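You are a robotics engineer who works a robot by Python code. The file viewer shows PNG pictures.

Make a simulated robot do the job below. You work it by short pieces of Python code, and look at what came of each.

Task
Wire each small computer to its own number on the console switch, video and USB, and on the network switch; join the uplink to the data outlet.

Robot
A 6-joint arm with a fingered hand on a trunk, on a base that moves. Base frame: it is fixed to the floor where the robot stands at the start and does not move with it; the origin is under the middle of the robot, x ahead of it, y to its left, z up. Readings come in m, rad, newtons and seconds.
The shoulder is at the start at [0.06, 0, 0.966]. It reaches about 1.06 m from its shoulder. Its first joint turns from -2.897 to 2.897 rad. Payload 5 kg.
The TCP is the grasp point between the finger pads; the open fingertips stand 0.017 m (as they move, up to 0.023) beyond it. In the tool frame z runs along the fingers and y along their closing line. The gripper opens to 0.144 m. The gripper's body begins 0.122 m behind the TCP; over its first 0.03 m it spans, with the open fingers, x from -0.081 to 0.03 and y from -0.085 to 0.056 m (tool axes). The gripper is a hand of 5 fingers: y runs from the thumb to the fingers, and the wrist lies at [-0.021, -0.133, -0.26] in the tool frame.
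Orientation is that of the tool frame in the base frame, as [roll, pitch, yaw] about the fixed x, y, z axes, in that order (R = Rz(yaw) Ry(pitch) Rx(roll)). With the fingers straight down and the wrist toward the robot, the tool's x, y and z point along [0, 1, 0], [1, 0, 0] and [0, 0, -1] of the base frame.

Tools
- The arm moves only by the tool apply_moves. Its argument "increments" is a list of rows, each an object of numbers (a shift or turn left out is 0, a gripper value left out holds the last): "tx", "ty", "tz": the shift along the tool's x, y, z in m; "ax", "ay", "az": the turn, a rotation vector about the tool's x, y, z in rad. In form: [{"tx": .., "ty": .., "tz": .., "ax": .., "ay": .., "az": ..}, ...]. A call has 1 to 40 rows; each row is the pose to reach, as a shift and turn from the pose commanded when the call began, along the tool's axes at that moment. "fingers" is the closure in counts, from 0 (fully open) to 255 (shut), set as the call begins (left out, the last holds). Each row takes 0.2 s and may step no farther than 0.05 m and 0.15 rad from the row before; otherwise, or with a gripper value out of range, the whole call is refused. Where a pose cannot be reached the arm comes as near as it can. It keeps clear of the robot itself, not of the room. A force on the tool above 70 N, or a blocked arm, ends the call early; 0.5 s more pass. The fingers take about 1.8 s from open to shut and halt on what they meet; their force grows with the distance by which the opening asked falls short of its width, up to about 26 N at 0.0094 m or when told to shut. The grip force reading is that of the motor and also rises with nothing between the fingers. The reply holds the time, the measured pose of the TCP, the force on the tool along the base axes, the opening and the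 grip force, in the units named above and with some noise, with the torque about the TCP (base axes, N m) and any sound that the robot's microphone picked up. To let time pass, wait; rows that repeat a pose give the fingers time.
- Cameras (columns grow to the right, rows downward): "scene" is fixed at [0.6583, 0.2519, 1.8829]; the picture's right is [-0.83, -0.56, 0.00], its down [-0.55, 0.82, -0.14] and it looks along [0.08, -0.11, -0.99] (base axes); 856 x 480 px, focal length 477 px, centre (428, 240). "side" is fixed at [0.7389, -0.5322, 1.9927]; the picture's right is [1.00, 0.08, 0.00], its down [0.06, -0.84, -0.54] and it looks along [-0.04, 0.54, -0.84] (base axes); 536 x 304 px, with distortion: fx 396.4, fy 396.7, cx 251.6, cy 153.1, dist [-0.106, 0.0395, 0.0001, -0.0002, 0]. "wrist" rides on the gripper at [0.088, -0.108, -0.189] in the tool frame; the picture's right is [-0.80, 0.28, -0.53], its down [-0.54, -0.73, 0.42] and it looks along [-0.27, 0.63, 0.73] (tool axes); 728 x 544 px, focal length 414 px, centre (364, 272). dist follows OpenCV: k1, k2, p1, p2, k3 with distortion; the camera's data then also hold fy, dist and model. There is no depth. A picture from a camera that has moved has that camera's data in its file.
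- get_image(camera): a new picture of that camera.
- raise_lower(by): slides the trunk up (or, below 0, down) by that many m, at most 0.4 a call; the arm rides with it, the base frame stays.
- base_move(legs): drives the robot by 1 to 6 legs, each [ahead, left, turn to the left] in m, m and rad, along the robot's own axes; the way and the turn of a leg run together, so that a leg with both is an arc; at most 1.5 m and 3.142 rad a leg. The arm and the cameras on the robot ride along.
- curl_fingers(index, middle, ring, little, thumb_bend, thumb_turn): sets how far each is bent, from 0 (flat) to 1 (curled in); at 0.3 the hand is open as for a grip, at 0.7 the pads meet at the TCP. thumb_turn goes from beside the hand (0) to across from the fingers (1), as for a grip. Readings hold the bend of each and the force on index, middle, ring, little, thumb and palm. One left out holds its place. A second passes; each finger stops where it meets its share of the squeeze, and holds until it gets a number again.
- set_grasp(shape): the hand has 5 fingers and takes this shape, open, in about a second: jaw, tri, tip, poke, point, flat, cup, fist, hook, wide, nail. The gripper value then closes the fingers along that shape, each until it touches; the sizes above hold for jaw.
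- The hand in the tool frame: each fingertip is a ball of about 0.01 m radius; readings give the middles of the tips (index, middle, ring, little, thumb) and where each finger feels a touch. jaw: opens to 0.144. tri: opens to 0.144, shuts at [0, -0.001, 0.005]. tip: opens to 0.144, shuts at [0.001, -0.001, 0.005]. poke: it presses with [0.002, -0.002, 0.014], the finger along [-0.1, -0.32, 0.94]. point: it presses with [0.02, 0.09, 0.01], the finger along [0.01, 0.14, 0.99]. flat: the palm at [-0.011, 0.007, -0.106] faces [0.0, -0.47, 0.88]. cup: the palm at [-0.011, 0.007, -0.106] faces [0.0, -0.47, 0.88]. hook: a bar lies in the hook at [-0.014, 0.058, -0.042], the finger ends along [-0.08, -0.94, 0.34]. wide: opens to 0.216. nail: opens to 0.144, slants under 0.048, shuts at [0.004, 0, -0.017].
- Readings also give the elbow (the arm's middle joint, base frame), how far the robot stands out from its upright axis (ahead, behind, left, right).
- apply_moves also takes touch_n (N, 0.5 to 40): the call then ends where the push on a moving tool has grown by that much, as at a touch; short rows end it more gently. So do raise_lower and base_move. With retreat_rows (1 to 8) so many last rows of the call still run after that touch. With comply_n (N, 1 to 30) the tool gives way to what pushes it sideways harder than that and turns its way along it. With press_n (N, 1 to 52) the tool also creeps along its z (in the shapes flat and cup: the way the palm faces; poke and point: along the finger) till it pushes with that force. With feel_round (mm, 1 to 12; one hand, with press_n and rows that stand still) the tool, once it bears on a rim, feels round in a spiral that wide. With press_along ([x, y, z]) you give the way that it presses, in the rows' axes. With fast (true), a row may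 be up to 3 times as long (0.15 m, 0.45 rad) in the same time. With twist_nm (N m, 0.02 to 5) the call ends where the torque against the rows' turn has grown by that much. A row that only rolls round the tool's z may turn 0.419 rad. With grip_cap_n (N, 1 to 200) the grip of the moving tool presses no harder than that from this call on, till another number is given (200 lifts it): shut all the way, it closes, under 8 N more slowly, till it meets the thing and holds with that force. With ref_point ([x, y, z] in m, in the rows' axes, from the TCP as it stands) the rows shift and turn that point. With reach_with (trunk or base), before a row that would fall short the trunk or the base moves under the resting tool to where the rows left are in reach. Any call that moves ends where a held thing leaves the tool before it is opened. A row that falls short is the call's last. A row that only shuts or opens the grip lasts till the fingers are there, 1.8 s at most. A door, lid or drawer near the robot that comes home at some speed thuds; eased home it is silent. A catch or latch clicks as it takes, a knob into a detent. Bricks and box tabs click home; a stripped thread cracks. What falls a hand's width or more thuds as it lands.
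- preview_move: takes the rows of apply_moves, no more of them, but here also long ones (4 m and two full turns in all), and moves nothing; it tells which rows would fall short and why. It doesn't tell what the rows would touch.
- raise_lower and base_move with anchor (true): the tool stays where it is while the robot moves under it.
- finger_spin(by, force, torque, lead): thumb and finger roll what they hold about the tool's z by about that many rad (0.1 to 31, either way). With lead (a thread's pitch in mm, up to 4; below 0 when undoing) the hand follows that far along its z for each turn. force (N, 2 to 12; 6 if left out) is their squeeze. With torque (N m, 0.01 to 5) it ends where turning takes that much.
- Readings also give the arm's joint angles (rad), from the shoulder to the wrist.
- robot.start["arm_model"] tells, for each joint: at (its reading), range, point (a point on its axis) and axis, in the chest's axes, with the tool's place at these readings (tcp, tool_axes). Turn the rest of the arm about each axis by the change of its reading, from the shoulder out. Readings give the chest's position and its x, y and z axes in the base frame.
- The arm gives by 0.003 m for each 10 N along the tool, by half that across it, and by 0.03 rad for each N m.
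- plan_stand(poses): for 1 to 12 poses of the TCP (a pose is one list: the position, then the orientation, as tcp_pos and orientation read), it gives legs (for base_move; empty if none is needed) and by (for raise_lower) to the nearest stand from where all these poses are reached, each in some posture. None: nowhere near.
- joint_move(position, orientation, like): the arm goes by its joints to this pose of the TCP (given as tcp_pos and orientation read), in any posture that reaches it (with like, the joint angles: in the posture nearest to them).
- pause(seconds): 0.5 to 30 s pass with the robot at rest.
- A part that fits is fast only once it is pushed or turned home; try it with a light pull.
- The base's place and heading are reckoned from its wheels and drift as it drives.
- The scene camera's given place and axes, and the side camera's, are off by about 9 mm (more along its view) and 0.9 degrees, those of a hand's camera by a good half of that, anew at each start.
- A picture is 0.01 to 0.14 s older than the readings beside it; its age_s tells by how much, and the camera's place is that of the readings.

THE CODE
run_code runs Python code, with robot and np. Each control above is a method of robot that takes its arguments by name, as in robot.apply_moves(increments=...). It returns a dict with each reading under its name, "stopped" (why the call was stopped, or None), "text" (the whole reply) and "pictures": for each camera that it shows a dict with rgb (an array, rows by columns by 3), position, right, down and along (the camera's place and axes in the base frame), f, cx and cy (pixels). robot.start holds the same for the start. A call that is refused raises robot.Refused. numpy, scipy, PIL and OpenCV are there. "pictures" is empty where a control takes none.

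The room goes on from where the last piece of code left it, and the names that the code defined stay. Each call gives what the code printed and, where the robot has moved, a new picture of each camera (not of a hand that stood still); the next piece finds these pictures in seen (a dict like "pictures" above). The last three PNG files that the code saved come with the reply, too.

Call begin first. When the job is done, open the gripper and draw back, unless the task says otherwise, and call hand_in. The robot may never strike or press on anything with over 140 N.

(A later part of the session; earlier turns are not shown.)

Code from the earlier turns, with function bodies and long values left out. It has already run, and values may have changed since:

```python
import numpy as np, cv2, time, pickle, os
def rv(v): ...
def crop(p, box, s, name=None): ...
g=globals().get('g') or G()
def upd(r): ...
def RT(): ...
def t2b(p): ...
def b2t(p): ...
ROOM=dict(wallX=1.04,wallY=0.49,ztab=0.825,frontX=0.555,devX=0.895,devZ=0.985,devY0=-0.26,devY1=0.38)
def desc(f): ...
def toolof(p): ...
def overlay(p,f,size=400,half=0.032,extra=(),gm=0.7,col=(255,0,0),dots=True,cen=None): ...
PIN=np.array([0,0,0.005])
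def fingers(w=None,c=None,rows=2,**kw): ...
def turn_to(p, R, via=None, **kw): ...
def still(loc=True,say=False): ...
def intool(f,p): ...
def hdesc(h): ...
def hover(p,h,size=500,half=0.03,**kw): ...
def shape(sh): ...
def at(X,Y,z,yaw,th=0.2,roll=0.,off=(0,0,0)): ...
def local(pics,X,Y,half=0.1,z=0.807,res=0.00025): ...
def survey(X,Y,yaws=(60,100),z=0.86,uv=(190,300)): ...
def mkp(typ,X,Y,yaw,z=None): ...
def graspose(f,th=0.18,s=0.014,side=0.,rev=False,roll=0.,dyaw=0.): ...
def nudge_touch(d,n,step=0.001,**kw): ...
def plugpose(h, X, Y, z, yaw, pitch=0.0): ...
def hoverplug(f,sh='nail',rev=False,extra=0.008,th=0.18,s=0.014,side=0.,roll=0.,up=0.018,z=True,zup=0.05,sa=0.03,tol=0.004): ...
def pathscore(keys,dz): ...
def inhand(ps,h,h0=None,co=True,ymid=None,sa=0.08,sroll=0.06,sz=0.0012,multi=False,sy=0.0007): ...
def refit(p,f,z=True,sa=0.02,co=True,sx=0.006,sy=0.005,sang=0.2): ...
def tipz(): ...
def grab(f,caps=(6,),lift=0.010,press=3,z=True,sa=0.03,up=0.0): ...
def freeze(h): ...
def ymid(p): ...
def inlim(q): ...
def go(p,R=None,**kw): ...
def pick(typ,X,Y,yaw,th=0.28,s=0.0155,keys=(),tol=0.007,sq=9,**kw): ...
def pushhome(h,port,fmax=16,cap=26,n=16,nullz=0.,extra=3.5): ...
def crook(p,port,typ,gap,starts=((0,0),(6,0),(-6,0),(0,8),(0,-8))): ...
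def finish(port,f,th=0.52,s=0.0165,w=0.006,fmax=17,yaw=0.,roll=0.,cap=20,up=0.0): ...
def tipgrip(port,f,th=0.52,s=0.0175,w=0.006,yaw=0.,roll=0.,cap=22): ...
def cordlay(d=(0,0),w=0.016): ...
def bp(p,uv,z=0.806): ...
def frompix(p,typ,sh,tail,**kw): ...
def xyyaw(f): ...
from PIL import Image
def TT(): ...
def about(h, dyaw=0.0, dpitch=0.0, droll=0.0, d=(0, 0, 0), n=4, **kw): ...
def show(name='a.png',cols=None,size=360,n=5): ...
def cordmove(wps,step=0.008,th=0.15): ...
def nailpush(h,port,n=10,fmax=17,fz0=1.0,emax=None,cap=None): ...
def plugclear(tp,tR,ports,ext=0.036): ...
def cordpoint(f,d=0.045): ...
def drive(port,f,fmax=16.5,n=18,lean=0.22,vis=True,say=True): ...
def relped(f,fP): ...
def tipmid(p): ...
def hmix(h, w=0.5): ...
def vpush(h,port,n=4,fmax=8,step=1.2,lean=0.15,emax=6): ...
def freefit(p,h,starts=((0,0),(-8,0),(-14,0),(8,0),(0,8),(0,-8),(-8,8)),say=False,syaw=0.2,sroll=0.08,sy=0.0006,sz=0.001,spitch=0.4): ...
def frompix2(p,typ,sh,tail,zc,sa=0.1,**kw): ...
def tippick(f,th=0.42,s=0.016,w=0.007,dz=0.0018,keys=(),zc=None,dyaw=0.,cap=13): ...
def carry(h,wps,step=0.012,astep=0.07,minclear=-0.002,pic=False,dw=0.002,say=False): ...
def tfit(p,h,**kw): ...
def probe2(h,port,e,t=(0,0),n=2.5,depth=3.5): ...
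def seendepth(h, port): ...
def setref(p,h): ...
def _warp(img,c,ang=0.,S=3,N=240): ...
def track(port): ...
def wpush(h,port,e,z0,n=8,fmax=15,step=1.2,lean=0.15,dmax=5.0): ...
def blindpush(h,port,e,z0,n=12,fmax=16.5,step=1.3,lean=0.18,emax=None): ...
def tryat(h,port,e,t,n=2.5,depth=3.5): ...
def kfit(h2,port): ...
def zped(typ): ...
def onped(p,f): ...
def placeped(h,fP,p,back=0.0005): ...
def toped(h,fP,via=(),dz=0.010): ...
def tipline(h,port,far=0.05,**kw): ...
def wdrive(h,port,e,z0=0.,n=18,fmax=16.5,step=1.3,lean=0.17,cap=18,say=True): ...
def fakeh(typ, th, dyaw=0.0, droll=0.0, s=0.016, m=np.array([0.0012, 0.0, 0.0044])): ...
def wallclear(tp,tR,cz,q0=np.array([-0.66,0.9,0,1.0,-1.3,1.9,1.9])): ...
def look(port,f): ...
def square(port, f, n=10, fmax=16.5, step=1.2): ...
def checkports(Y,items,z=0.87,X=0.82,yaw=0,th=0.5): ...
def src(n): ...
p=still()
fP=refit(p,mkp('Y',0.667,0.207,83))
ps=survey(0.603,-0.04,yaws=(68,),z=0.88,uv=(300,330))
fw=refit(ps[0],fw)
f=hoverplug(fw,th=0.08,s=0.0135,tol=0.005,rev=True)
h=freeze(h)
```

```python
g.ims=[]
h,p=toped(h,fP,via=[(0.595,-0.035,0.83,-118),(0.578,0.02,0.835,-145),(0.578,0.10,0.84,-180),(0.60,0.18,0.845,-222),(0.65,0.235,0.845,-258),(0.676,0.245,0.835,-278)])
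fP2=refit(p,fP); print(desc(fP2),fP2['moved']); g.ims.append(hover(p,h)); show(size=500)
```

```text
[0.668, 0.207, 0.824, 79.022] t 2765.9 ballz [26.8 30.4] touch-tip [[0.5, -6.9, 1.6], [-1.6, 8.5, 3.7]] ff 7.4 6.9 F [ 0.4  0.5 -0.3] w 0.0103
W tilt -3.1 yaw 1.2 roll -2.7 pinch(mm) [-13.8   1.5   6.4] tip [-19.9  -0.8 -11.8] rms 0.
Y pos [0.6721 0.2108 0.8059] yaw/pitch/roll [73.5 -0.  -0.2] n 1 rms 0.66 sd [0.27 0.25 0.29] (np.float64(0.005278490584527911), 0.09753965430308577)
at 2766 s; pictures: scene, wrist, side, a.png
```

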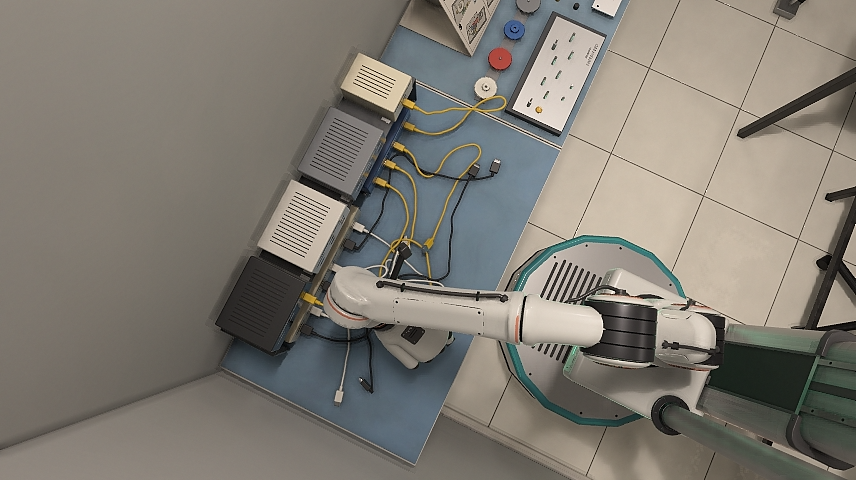

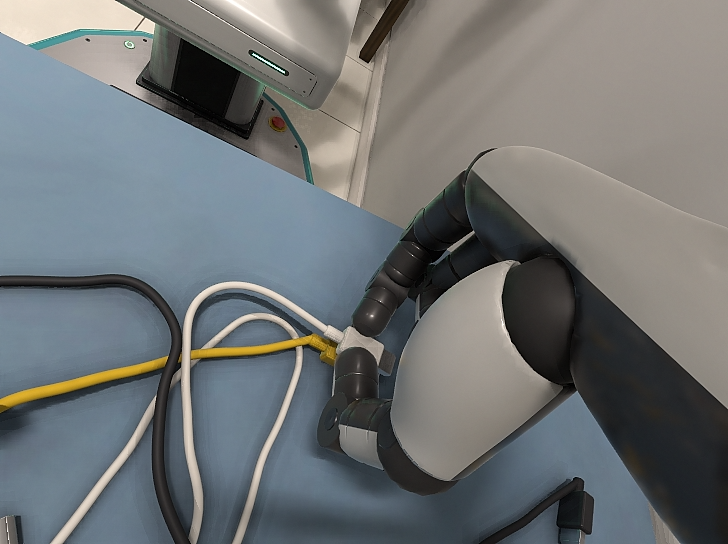

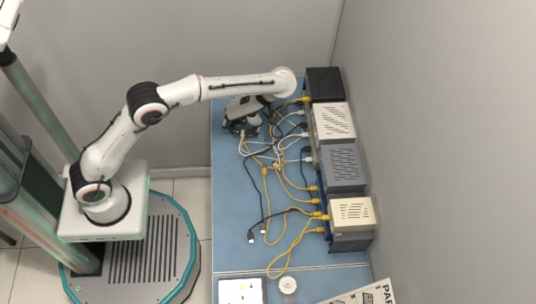

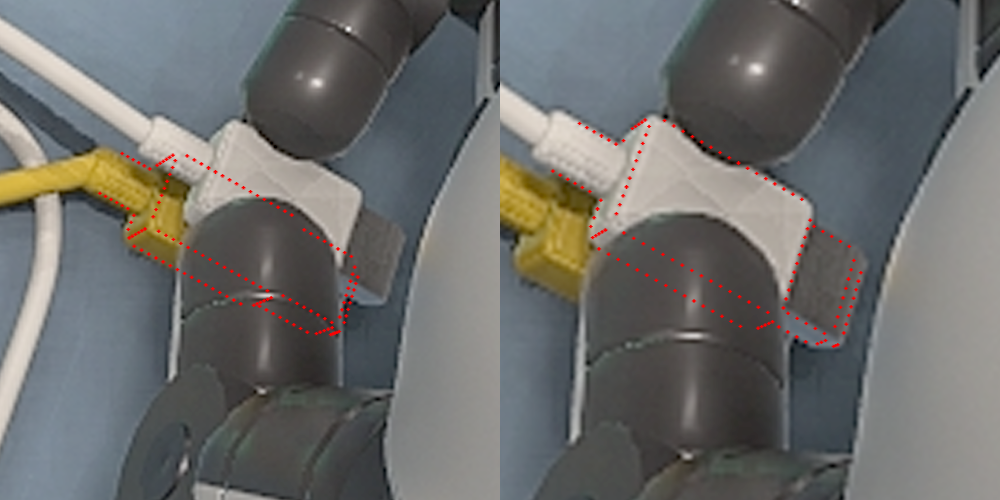

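```python
g.ims=[]
f=placeped(h,fP,p)
go(g.p+[0,0,0.012],step=0.004,minclear=-0.03,say=False,hold=0); go(g.p+[0,0,0.05],step=0.01,minclear=-0.03,say=False)
p=still(); f=onped(p,f); print(relped(f,fP),desc(f)); g.ims.append(overlay(p,f,500,0.035)); show(size=500)
```

```text
before on rest: along 1.1 side -0.2 up 17.5 dyaw -0.1
set t 2768.4 ballz [21.5 24.4] touch-tip [[-2.9, -7.7, 3.5], [-3.1, 8.7, 8.7]] ff 7.7 8.0 F [-0.1  0.9  1.9] w 0.0099
set    on rest: along -0.6 side -0.0 up 12.4 dyaw -0.1
open   on rest: along 9.3 side 2.3 up 8.3 dyaw -10.4 W pos [0.6676 0.2169 0.8142] yaw/pitch/roll [68.6  1.1  0.9] n 1 rms 0.23 sd [0.21 0.21 0.28]
on rest: along 13.7 side 6.7 up 8.3 dyaw -7.2 W pos [0.6642 0.2221 0.8143] yaw/pitch/roll [71.8 -1.  -0.1] n 1 rms 0.34 sd [0.38 0.3  0.29]
at 2775 s; pictures: scene, wrist, side, a.png
```

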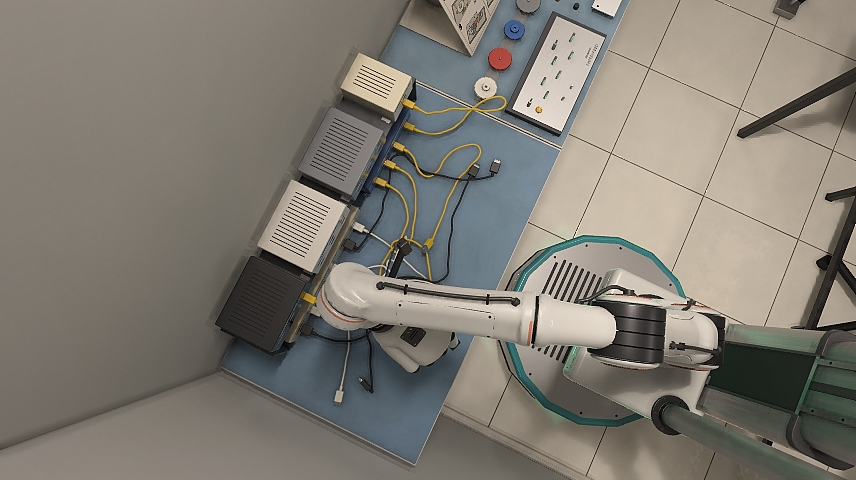

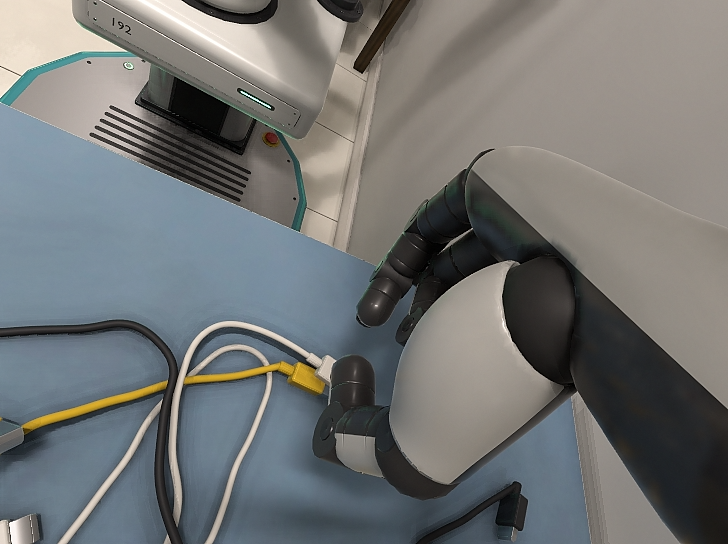

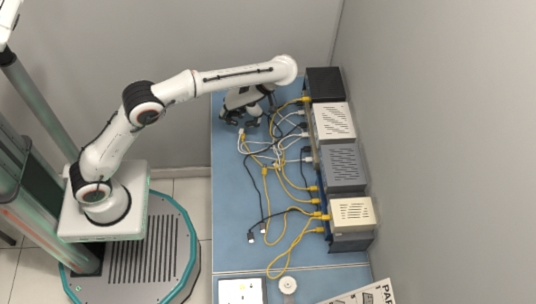

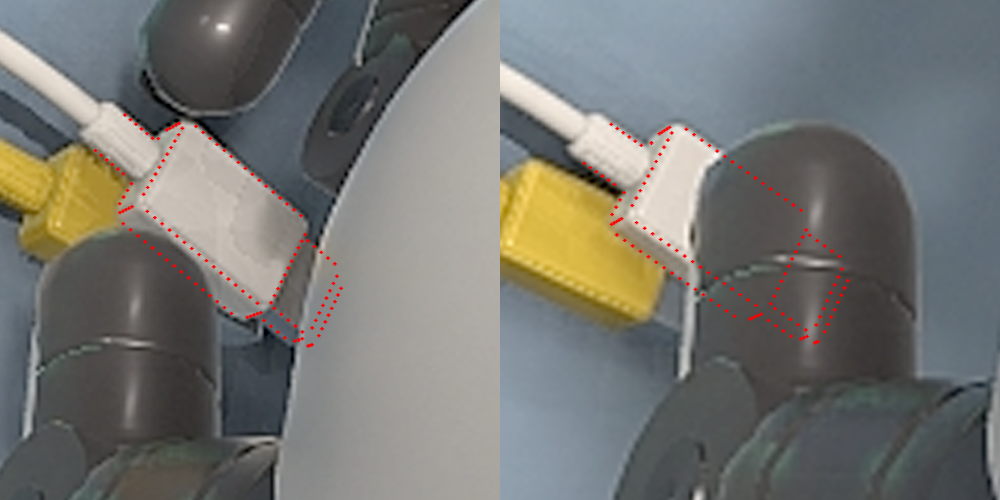

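```python
g.ims=[]
go(g.p+RT()@[-0.02,0,0.04],step=0.01,minclear=0.0,say=False)
ps=survey(0.665,0.21,yaws=(75,),z=0.865,uv=(300,335)); p=ps[0]
f1=onped(p,f); print(relped(f1,fP),desc(f1)); g.ims=[overlay(p,f1,600,0.04),overlay(p,fP,600,0.04)]; show(size=600)
```

```text
on rest: along 11.6 side 6.3 up 8.3 dyaw -5.6 W pos [0.6641 0.22   0.8143] yaw/pitch/roll [73.4  0.3  0.5] n 1 rms 0.18 sd [0.09 0.15 0.29]
at 2784 s; pictures: scene, wrist, side, a.png
```

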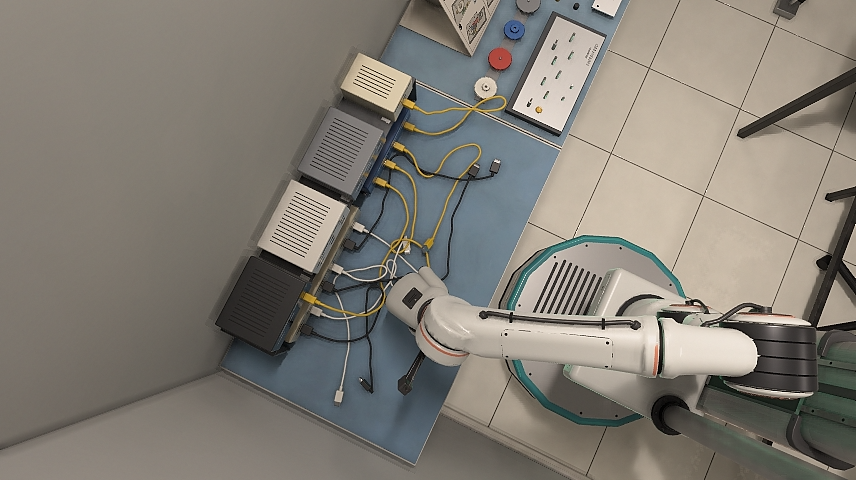

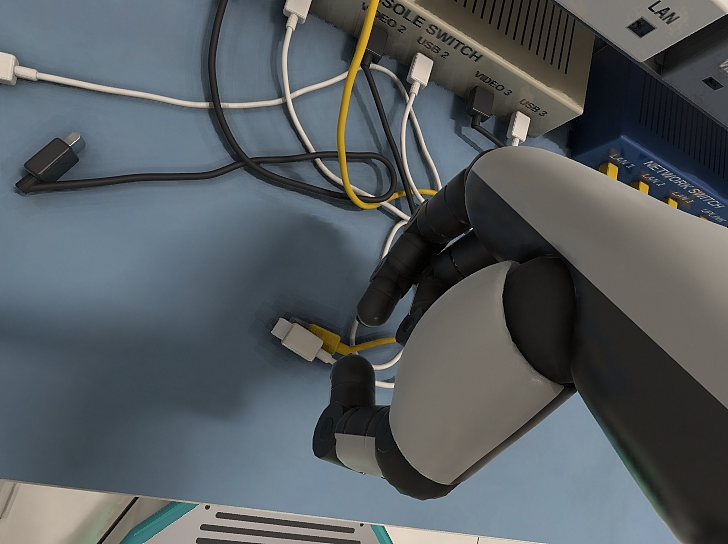

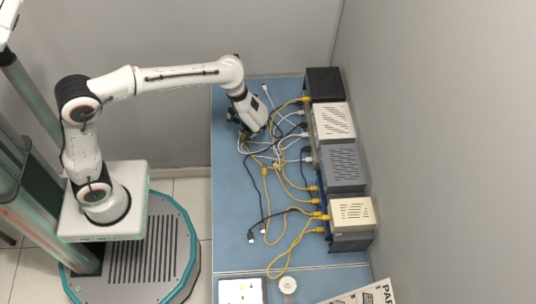

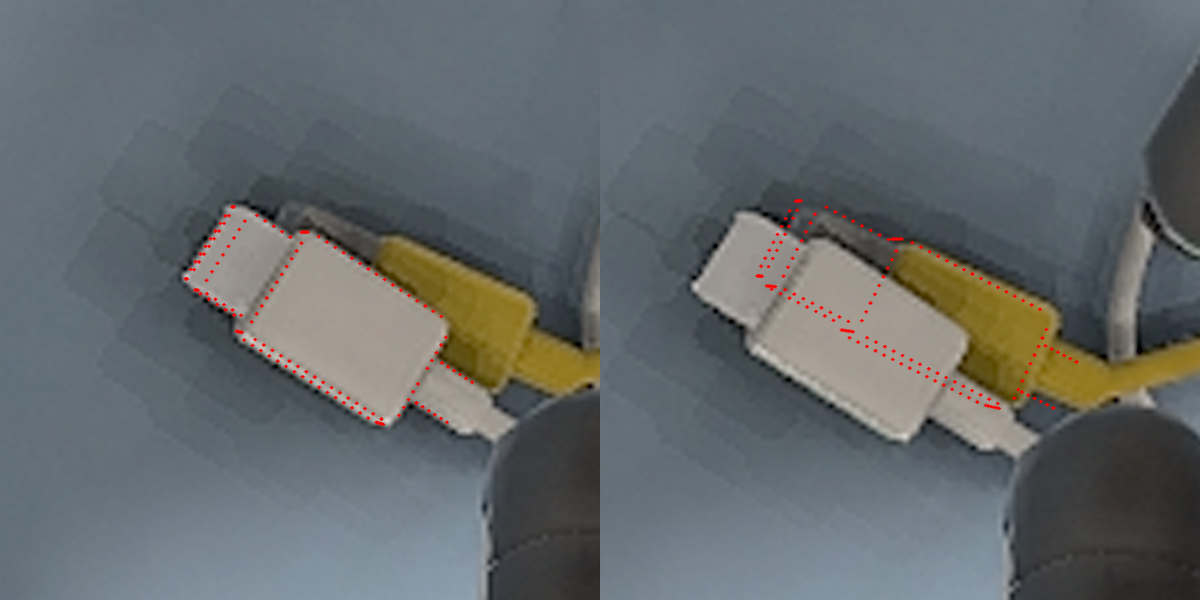

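```python
def nailoff(f,th=0.15,s=0.0135,w=0.007,dz=0.0003):
    # nail grip on a plug that lies on the rest
    if g.shape!='nail': shape('nail')
    fingers(f['D'][1]+w,grip_cap_n=200); g.pinh=0.0094+0.0022*(th-0.18)
    def pose(f,d=0.):
        tp,tR=graspose(f,th,s); return tp+[0,0,0.0096+dz+d],tR
    tp,tR=pose(f,0.02); off=-0.006*tR[:,1]; turn_to(tp+off+[0,0,0.005],tR,say=False,minclear=0.003); go(tp+off,tR,minclear=0.0,step=0.008,say=False)
    p=still(); f=onped(p,f); a,A=toolof(p); tp,tR=pose(f); dp=tp-a; R1=g.R@(A.T@tR); P0=g.p.copy()
    go(P0+dp*[1,1,0]+[0,0,-0.006],R1,minclear=-0.02,step=0.005,say=False,hold=0); go(P0+dp,R1,minclear=-0.02,step=0.002,say=False,touch_n=1.5)
    p=still(); f=onped(p,f); h0=intool(f,p); h0.pop('h0',None); print('open ',hdesc(h0)[:90],tipz()); g.ims.append(hover(p,h0))
    fingers(c=255,rows=5,grip_cap_n=5); fingers(c=255,rows=3,grip_cap_n=10); g.cap=10
    go(g.p+[0,0,0.008],step=0.002,minclear=-0.03,say=False); p=still(); h=inhand(p,h0,h0,sz=0.0006); print('held ',hdesc(h)[:90],tipz()); g.ims.append(hover(p,h)); h['h0']=dict(h); h['h0'].pop('h0',None)
    return freeze(h)
g.ims=[]
h=nailoff(f1); show(size=450)
```

```text
t 2790.3 p [0.6244, 0.2992, 0.8031] o [3.141, -0.153, 1.418] F [0.2, -0.2, 0.9] w 0.0228 ff [1.2, 0.1, 0.1, 0.0, 0.0, 0.0] q [-0.531, -0.026, 0.0, 2.192, -0.925, 0.632, 1.29] stop stopped in row 8: the force on the tool changed by as much as was asked; the commanded pose now lies on the row's line, as far along as the tool got
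open  W tilt 7.9 yaw 26.7 roll -1.3 pinch(mm) [-13.   -3.5   6.9] tip [23.4  7.  -7.2] rms 0.21  t 2790.9 ballz [18.6 20.1] touch-tip [[-5.0, -6.7, 9.3], None] ff 1.3 0.0 F [-0.1 -0.   1.2] w 0.0228
held  W tilt 19.5 yaw 9.1 roll 3.9 pinch(mm) [-18.8  -2.5   7.4] tip [27.3  1.4 -0.8] rms 0.26 s t 2795.7 ballz [27.5 28.1] touch-tip [[-1.4, -6.9, 4.5], [-0.3, 8.6, 9.5]] ff 8.3 9.3 F [-0.1 -0.1 -0.1] w 0.0081
at 2796 s; pictures: scene, wrist, side, a.png
```

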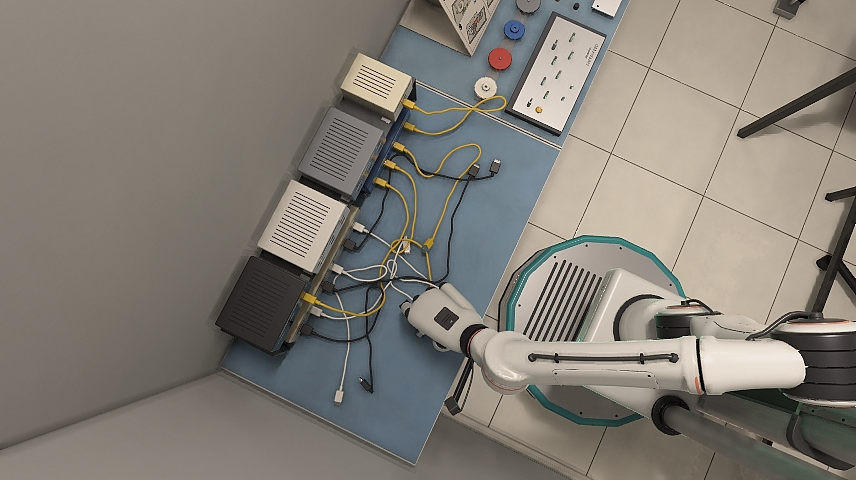

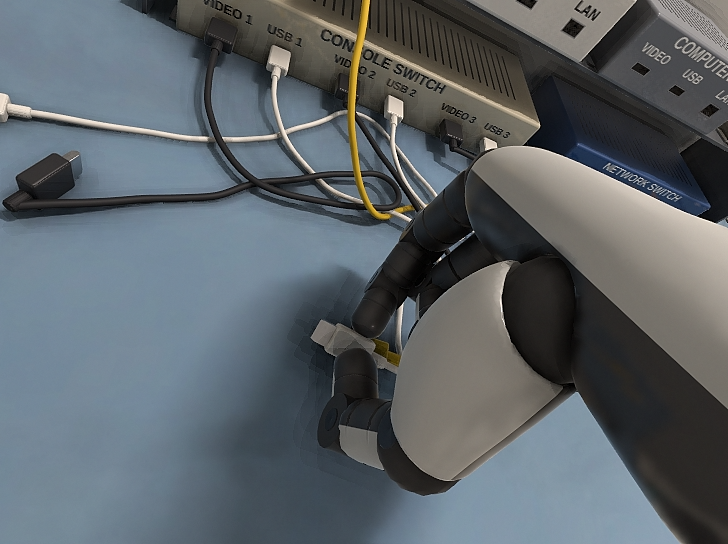

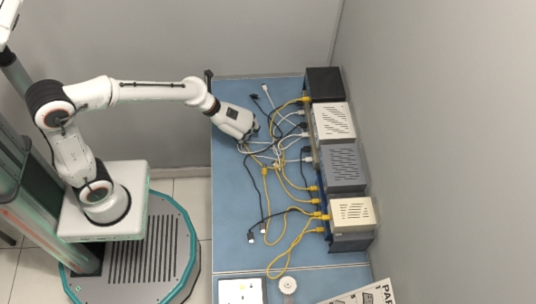

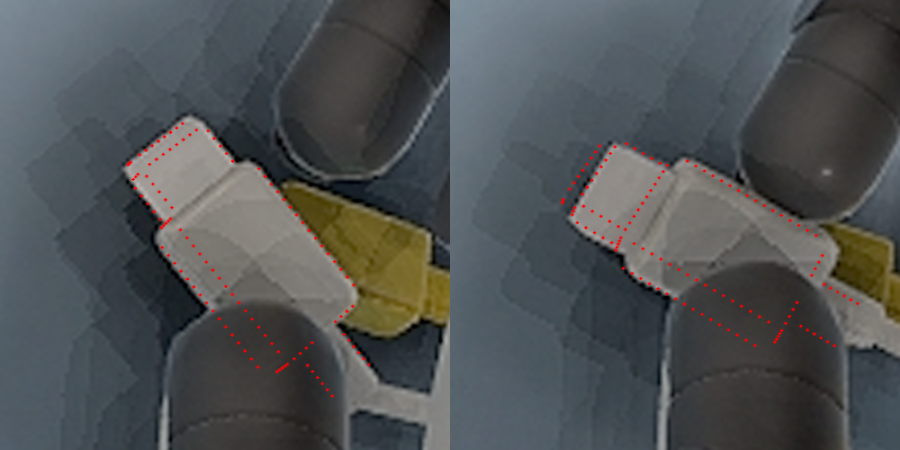

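```python
g.ims=[]
z=b2t(g.p+g.R@PIN)[2]; print(z)
cordmove([(0.655,0.25,z+0.002,85),(0.655,0.30,z-0.002,100),(0.652,0.325,z-0.004,105)],step=0.005)
go(g.p+[0,0,-0.004],step=0.002,minclear=-0.02,say=False); nudge_touch([0,0,-0.012],1.8); print('set',tipz())
fingers(0.016,rows=3,grip_cap_n=200); fingers(0.026,rows=3); go(g.p+[0,0,0.04],step=0.006,minclear=-0.02,say=False)
p=still(); g.ims.append(crop(p,(200,220,460,480),1.5)); Image.fromarray(local([p],0.71,0.36,0.1)).save('b.png'); show(size=400)
```

```text
0.828903643237183
(0.655, 0.25, np.float64(0.830903643237183), 85) [0.1 0.3 0.4] 8.6 0.0079
(0.655, 0.3, np.float64(0.826903643237183), 100) [-0.1  0.4  0.3] 8.5 0.0079
(0.652, 0.325, np.float64(0.824903643237183), 105) [-0.3 -0.6  0.2] 8.5 0.0079
set t 2805.2 ballz [12.2 14.4] touch-tip [[-1.0, -6.5, 4.5], [-2.8, 6.4, 11.1]] ff 8.6 12.9 F [-0.4  0.6 -1.1] w 0.0083
at 2810 s; pictures: scene, wrist, side, b.png, a.png
```

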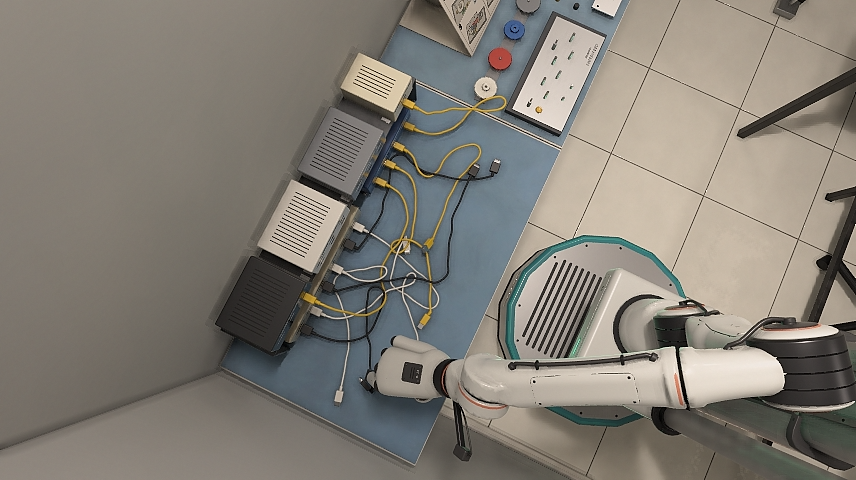

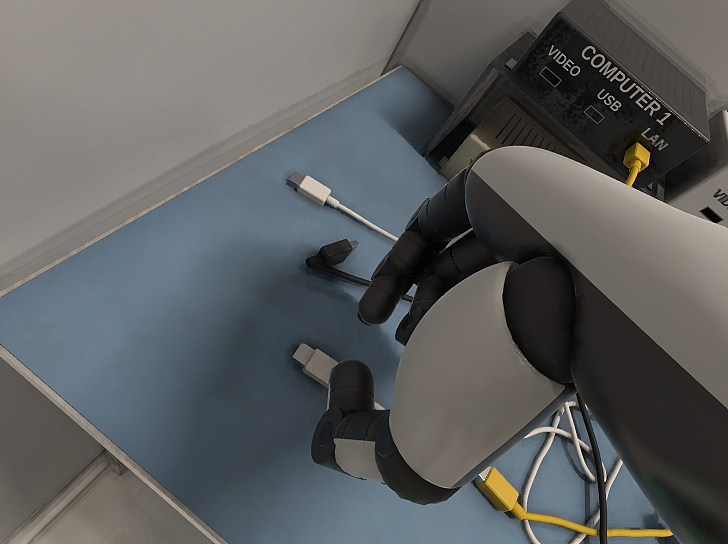

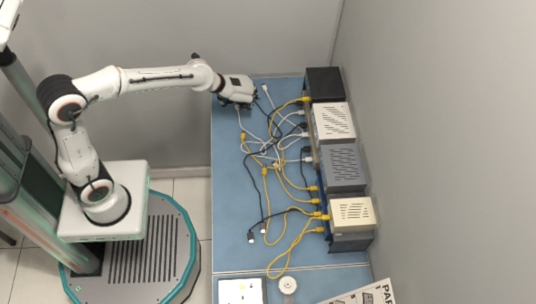

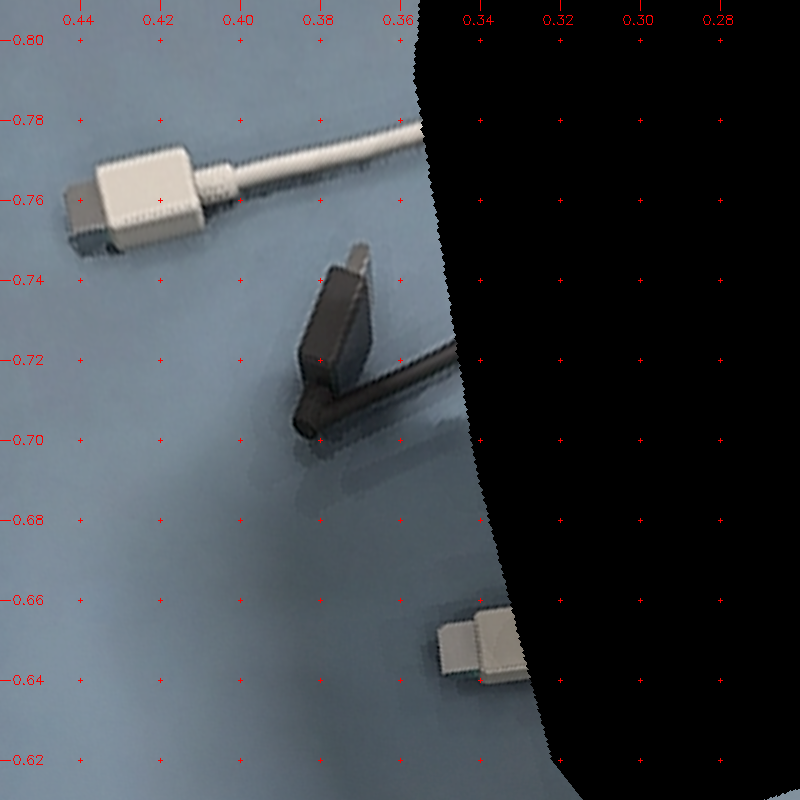

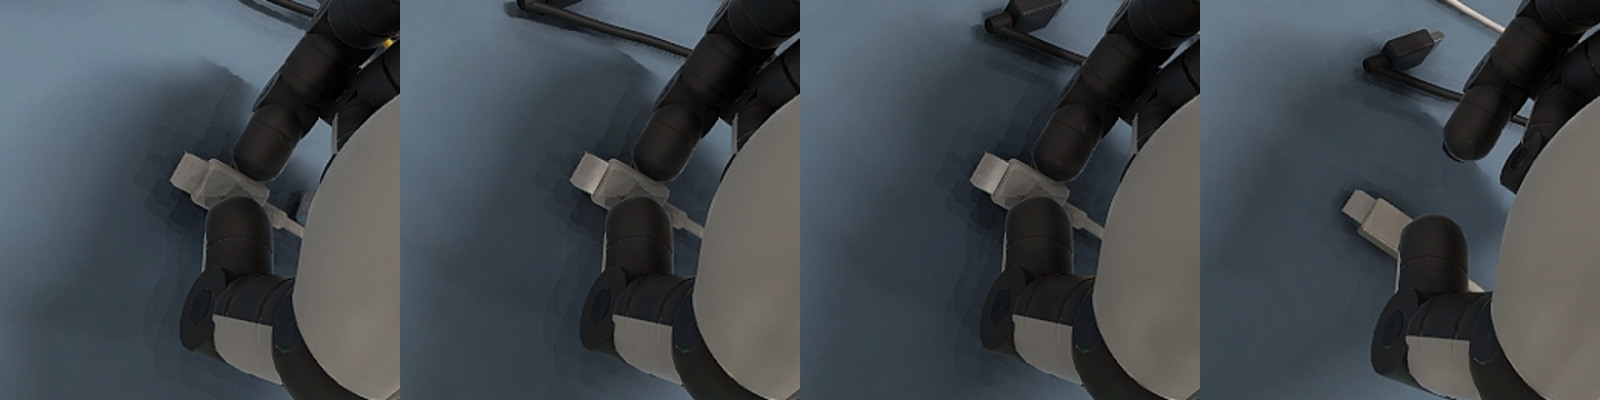

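```python
print(src('onped')); print(src('relped'))
g.pedh=0.0073
def zped(typ): return ROOM['ztab']+g.pedh+g.DIM[typ][2]/2
fP=refit(p,mkp('W',0.759,0.433,102)); print(desc(fP),fP['moved'])
keys=[at(0.764,0.419,0.83,103,0.15),at(0.764,0.419,0.815,103,0.47)]
for k in keys: print(wallclear(*k,g.cp[2],q0=g.q))
g.ims=[]
h=pick('W',0.649,0.341,92,th=0.15,s=0.0135,sq=0,keys=keys)
p=still(); fP=refit(p,fP); print(desc(fP),fP['moved']); g.ims.append(overlay(p,fP,400,0.04)); show(size=400)
```

```text
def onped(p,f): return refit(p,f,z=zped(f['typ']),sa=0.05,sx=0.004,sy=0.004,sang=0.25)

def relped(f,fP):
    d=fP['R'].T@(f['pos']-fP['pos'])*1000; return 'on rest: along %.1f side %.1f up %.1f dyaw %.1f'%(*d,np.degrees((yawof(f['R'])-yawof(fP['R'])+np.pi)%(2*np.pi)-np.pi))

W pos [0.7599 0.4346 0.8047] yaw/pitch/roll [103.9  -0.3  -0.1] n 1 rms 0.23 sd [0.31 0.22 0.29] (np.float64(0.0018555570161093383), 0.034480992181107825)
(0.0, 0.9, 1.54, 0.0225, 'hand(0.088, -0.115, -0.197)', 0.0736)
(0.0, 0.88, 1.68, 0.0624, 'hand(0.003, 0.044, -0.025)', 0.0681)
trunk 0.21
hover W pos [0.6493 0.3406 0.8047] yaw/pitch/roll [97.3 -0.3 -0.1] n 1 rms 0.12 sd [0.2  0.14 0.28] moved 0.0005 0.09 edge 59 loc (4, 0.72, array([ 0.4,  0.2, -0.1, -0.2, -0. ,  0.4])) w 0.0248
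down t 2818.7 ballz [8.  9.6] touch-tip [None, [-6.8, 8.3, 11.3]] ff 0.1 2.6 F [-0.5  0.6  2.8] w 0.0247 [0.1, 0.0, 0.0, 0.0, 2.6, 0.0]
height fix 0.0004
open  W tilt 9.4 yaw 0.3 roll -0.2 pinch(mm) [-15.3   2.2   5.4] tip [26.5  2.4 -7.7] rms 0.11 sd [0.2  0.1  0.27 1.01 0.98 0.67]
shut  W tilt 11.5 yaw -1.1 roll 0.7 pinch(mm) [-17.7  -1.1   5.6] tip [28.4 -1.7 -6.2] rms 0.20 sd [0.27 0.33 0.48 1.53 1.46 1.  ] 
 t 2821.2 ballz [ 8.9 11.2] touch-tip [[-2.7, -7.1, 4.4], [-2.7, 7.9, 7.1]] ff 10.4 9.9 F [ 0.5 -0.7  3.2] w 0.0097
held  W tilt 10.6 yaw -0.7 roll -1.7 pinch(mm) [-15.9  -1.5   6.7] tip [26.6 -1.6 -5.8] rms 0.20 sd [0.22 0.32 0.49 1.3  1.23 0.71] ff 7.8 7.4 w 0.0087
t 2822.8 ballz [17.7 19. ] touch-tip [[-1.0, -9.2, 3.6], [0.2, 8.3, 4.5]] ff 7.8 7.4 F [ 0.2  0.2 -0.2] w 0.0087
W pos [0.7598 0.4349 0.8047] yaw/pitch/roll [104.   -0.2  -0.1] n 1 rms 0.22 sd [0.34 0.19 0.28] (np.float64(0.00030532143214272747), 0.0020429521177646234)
at 2823 s; pictures: scene, wrist, side, a.png
```

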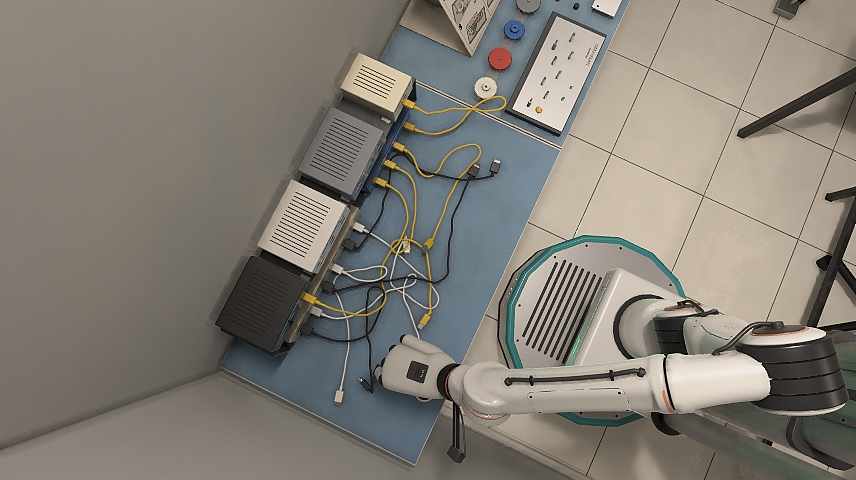

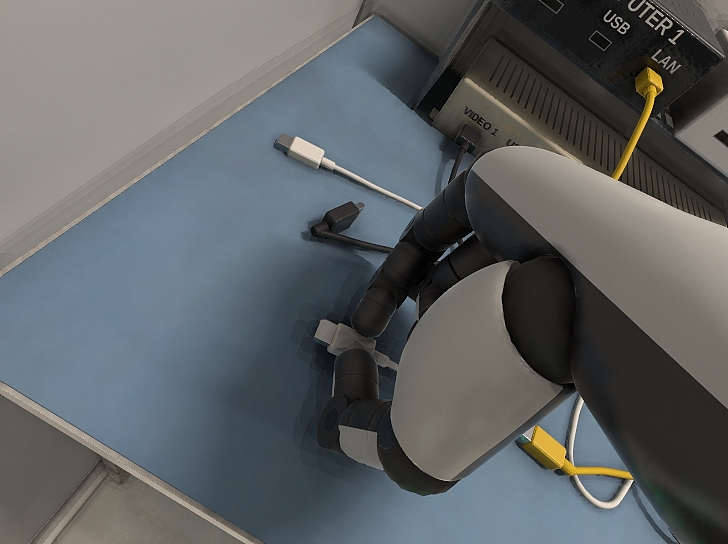

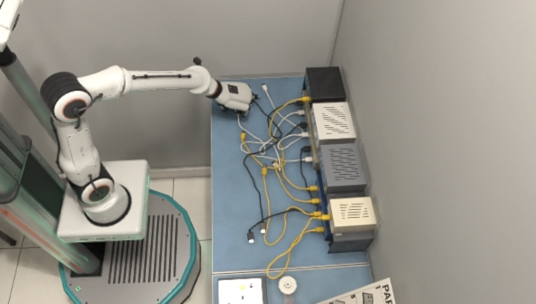

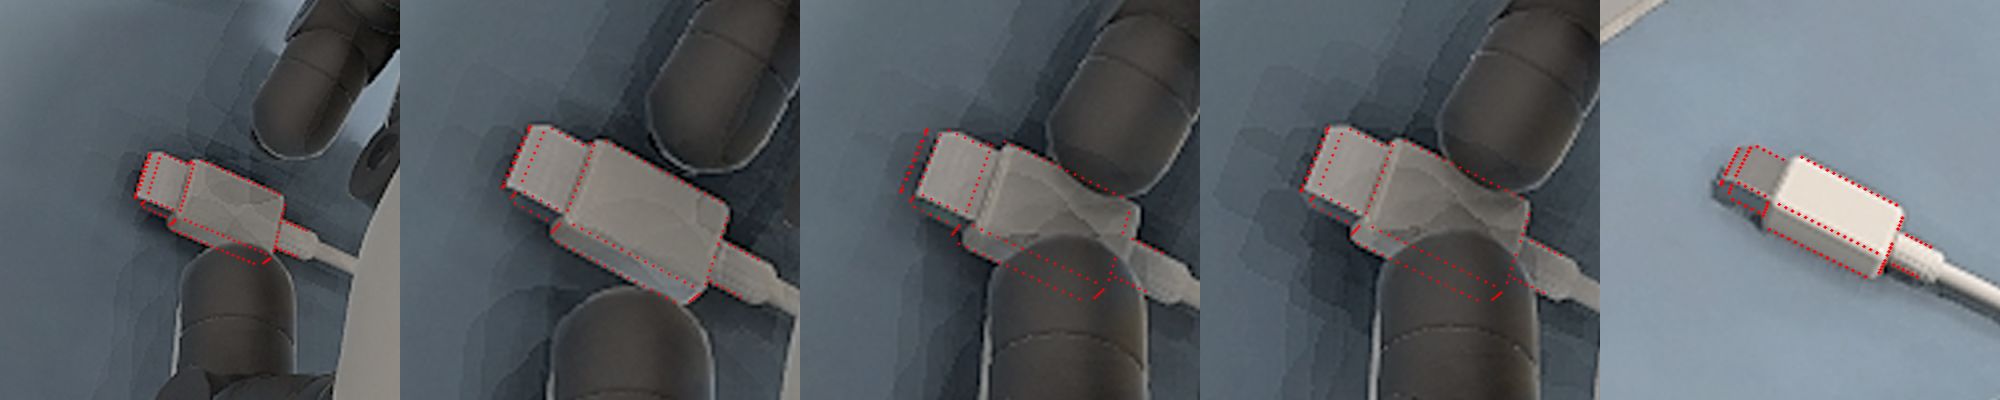

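```python
g.ims=[]
h,p=toped(h,fP,via=[(0.655,0.35,0.86,97),(0.70,0.40,0.885,90),(0.76,0.43,0.885,90),(0.79,0.44,0.87,95),(0.785,0.445,0.845,100),(0.76,0.442,0.835,104)])
fP2=refit(p,fP); print(desc(fP2),fP2['moved']); g.ims.append(hover(p,h)); show(size=500)
```

```text
[0.76, 0.435, 0.822, 103.957] t 2835.0 ballz [27.5 30. ] touch-tip [[-0.9, -7.7, 2.2], [-1.9, 7.7, 4.2]] ff 8.3 7.8 F [ 0.1 -0.2 -0.4] w 0.0085
W tilt 8.7 yaw -1.2 roll -1.6 pinch(mm) [-15.3  -1.    7.4] tip [26.3 -1.3 -5.9] rms 0.16 
W pos [0.7582 0.4341 0.8047] yaw/pitch/roll [101.9   0.    0.3] n 1 rms 0.28 sd [0.25 0.19 0.3 ] (np.float64(0.001821395606894185), 0.03669685972110042)
at 2835 s; pictures: scene, wrist, side, a.png
```

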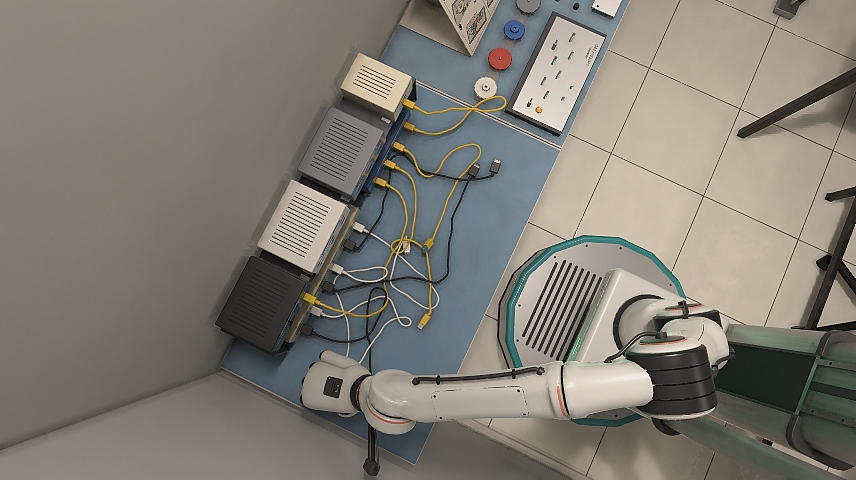

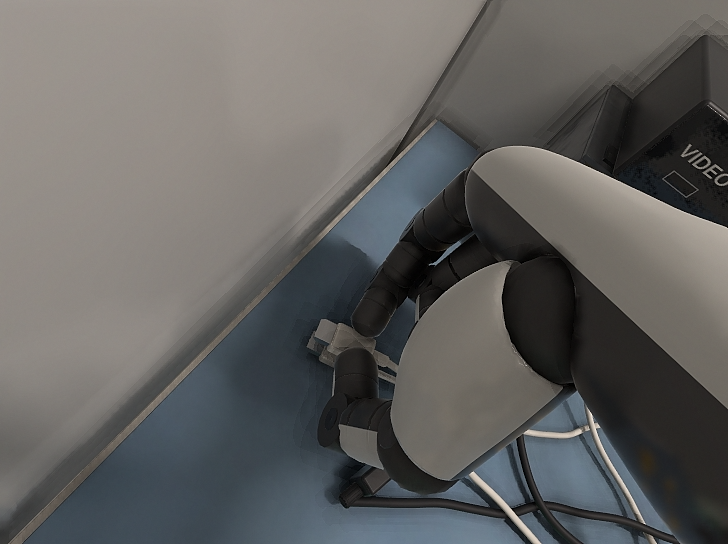

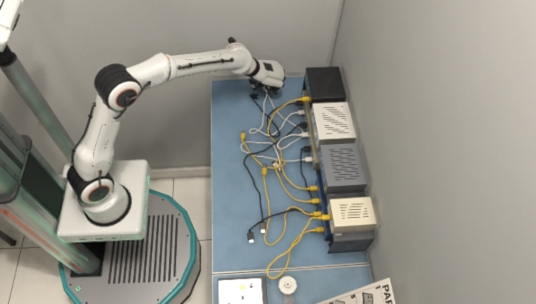

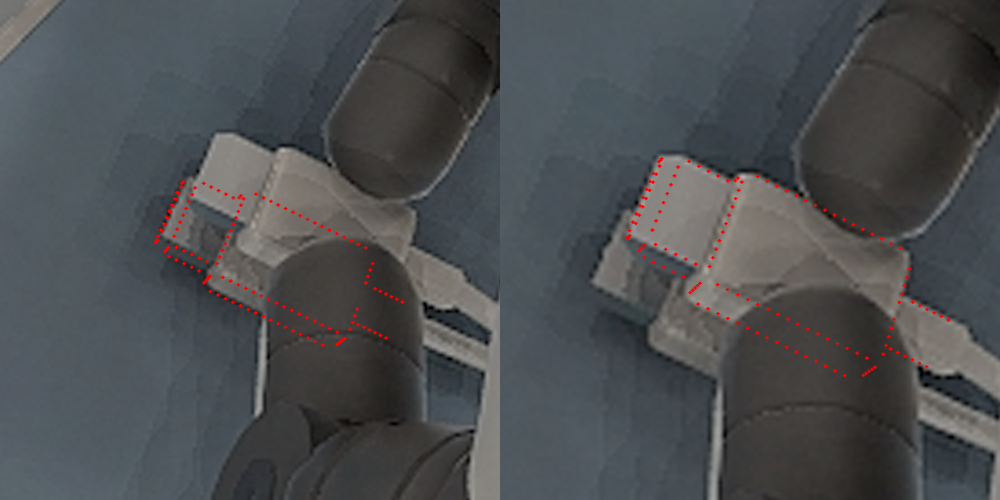

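```python
g.ims=[]
def turned(fP,dyaw,s=0.014,side=0.):
    f=dict(fP); c=fP['pos']-fP['R'][:,0]*s+fP['R'][:,1]*side; f['R']=rv([0,0,np.radians(dyaw)])@fP['R']; f['pos']=c+f['R'][:,0]*s; return f
fPm=dict(fP); fPm['pos']=fP['pos']+RT()@[-0.0003,-0.0003,0]
fV=turned(fPm,-7,side=0.0005); X,Y,yw=xyyaw(fV); print(wallclear(*plugpose(h,X,Y,0.82,yw),g.cp[2],q0=g.q))
h,p=toped(h,fV); f=placeped(h,fV,p,back=0.001); print(relped(f,fPm)); show(size=500)
```

```text
(0.0, 0.91, 1.53, 0.0139, 'hand(0.088, -0.115, -0.197)', 0.0702)
  [0.761, 0.435, 0.822, 96.957] t 2836.4 ballz [25.2 27.5] touch-tip [[-1.6, -7.7, 2.2], [-1.2, 7.8, 5.0]] ff 8.2 7.8 F [ 0.6  0.2 -0.3] w 0.0085
W tilt 8.7 yaw -1.3 roll -1.7 pinch(mm) [-15.3  -0.9   7.4] tip [26.3 -1.3 -5.9] rms 0.17 
before on rest: along 0.1 side -0.9 up 16.2 dyaw 0.6
set t 2839.5 ballz [16.3 19.6] touch-tip [[-1.0, -7.5, 2.4], [-1.4, 8.2, 4.9]] ff 8.0 7.4 F [-0.6  0.5  1.4] w 0.0086
set    on rest: along -1.6 side 0.2 up 8.9 dyaw 0.6
open   on rest: along -4.4 side 1.2 up 7.4 dyaw 9.4 W pos [0.7601 0.4303 0.812 ] yaw/pitch/roll [106.4  -0.6   0.3] n 1 rms 0.25 sd [0.27 0.18 0.3 ]
on rest: along -4.3 side 0.5 up 7.4 dyaw 2.4
at 2842 s; pictures: scene, wrist, side, a.png
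```

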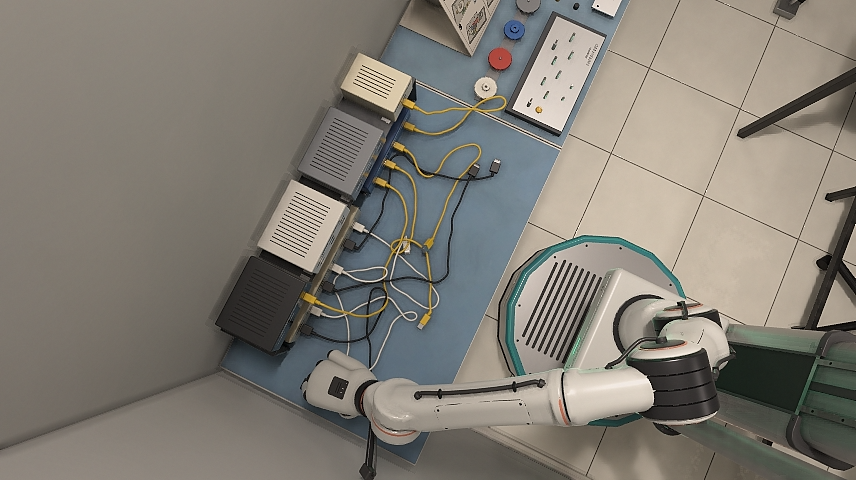

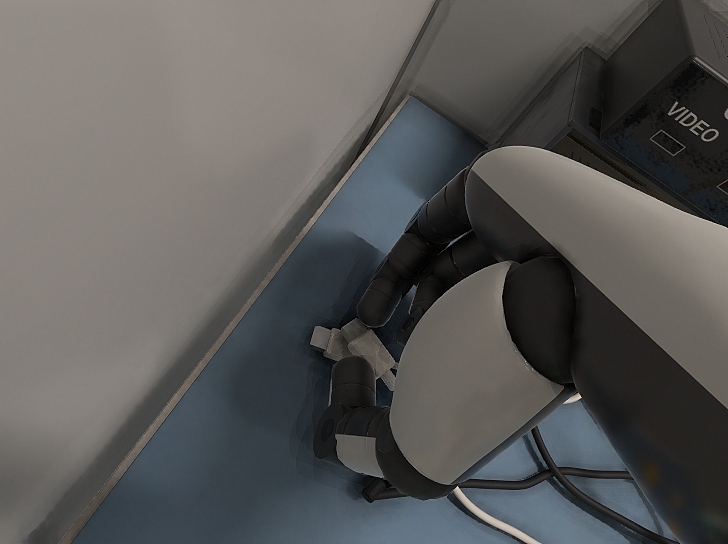

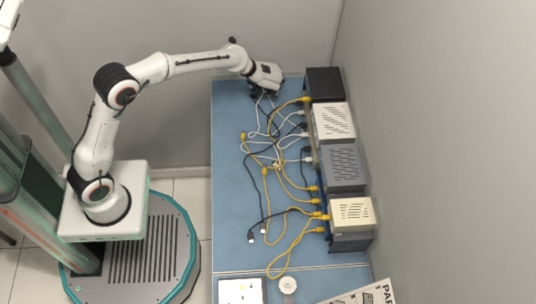

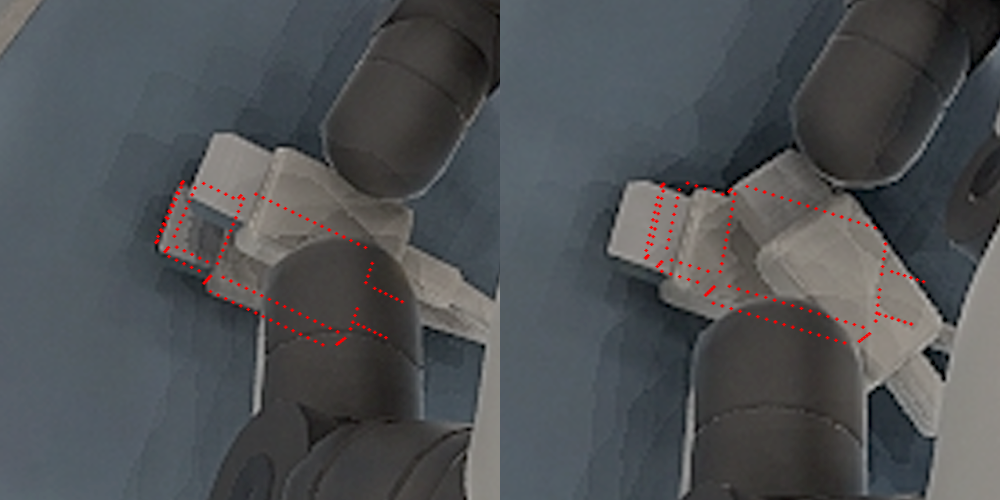

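```python
g.ims=[]
go(g.p+[0,0,0.012],step=0.004,minclear=-0.03,say=False,hold=0); go(g.p+[0,0,0.04],step=0.01,minclear=-0.03,say=False)
shape('tip'); fingers(0.03,grip_cap_n=200)
turn_to(*at(0.762,0.375,0.86,85,0.47),say=False,minclear=0.005); p=still()
Image.fromarray(local([p],0.755,0.395,0.06,res=0.000125)).save('a.png'); crop(p,(200,220,400,400),4,'b.png')
```

```text
at 2851 s; pictures: scene, wrist, side, a.png, b.png
```

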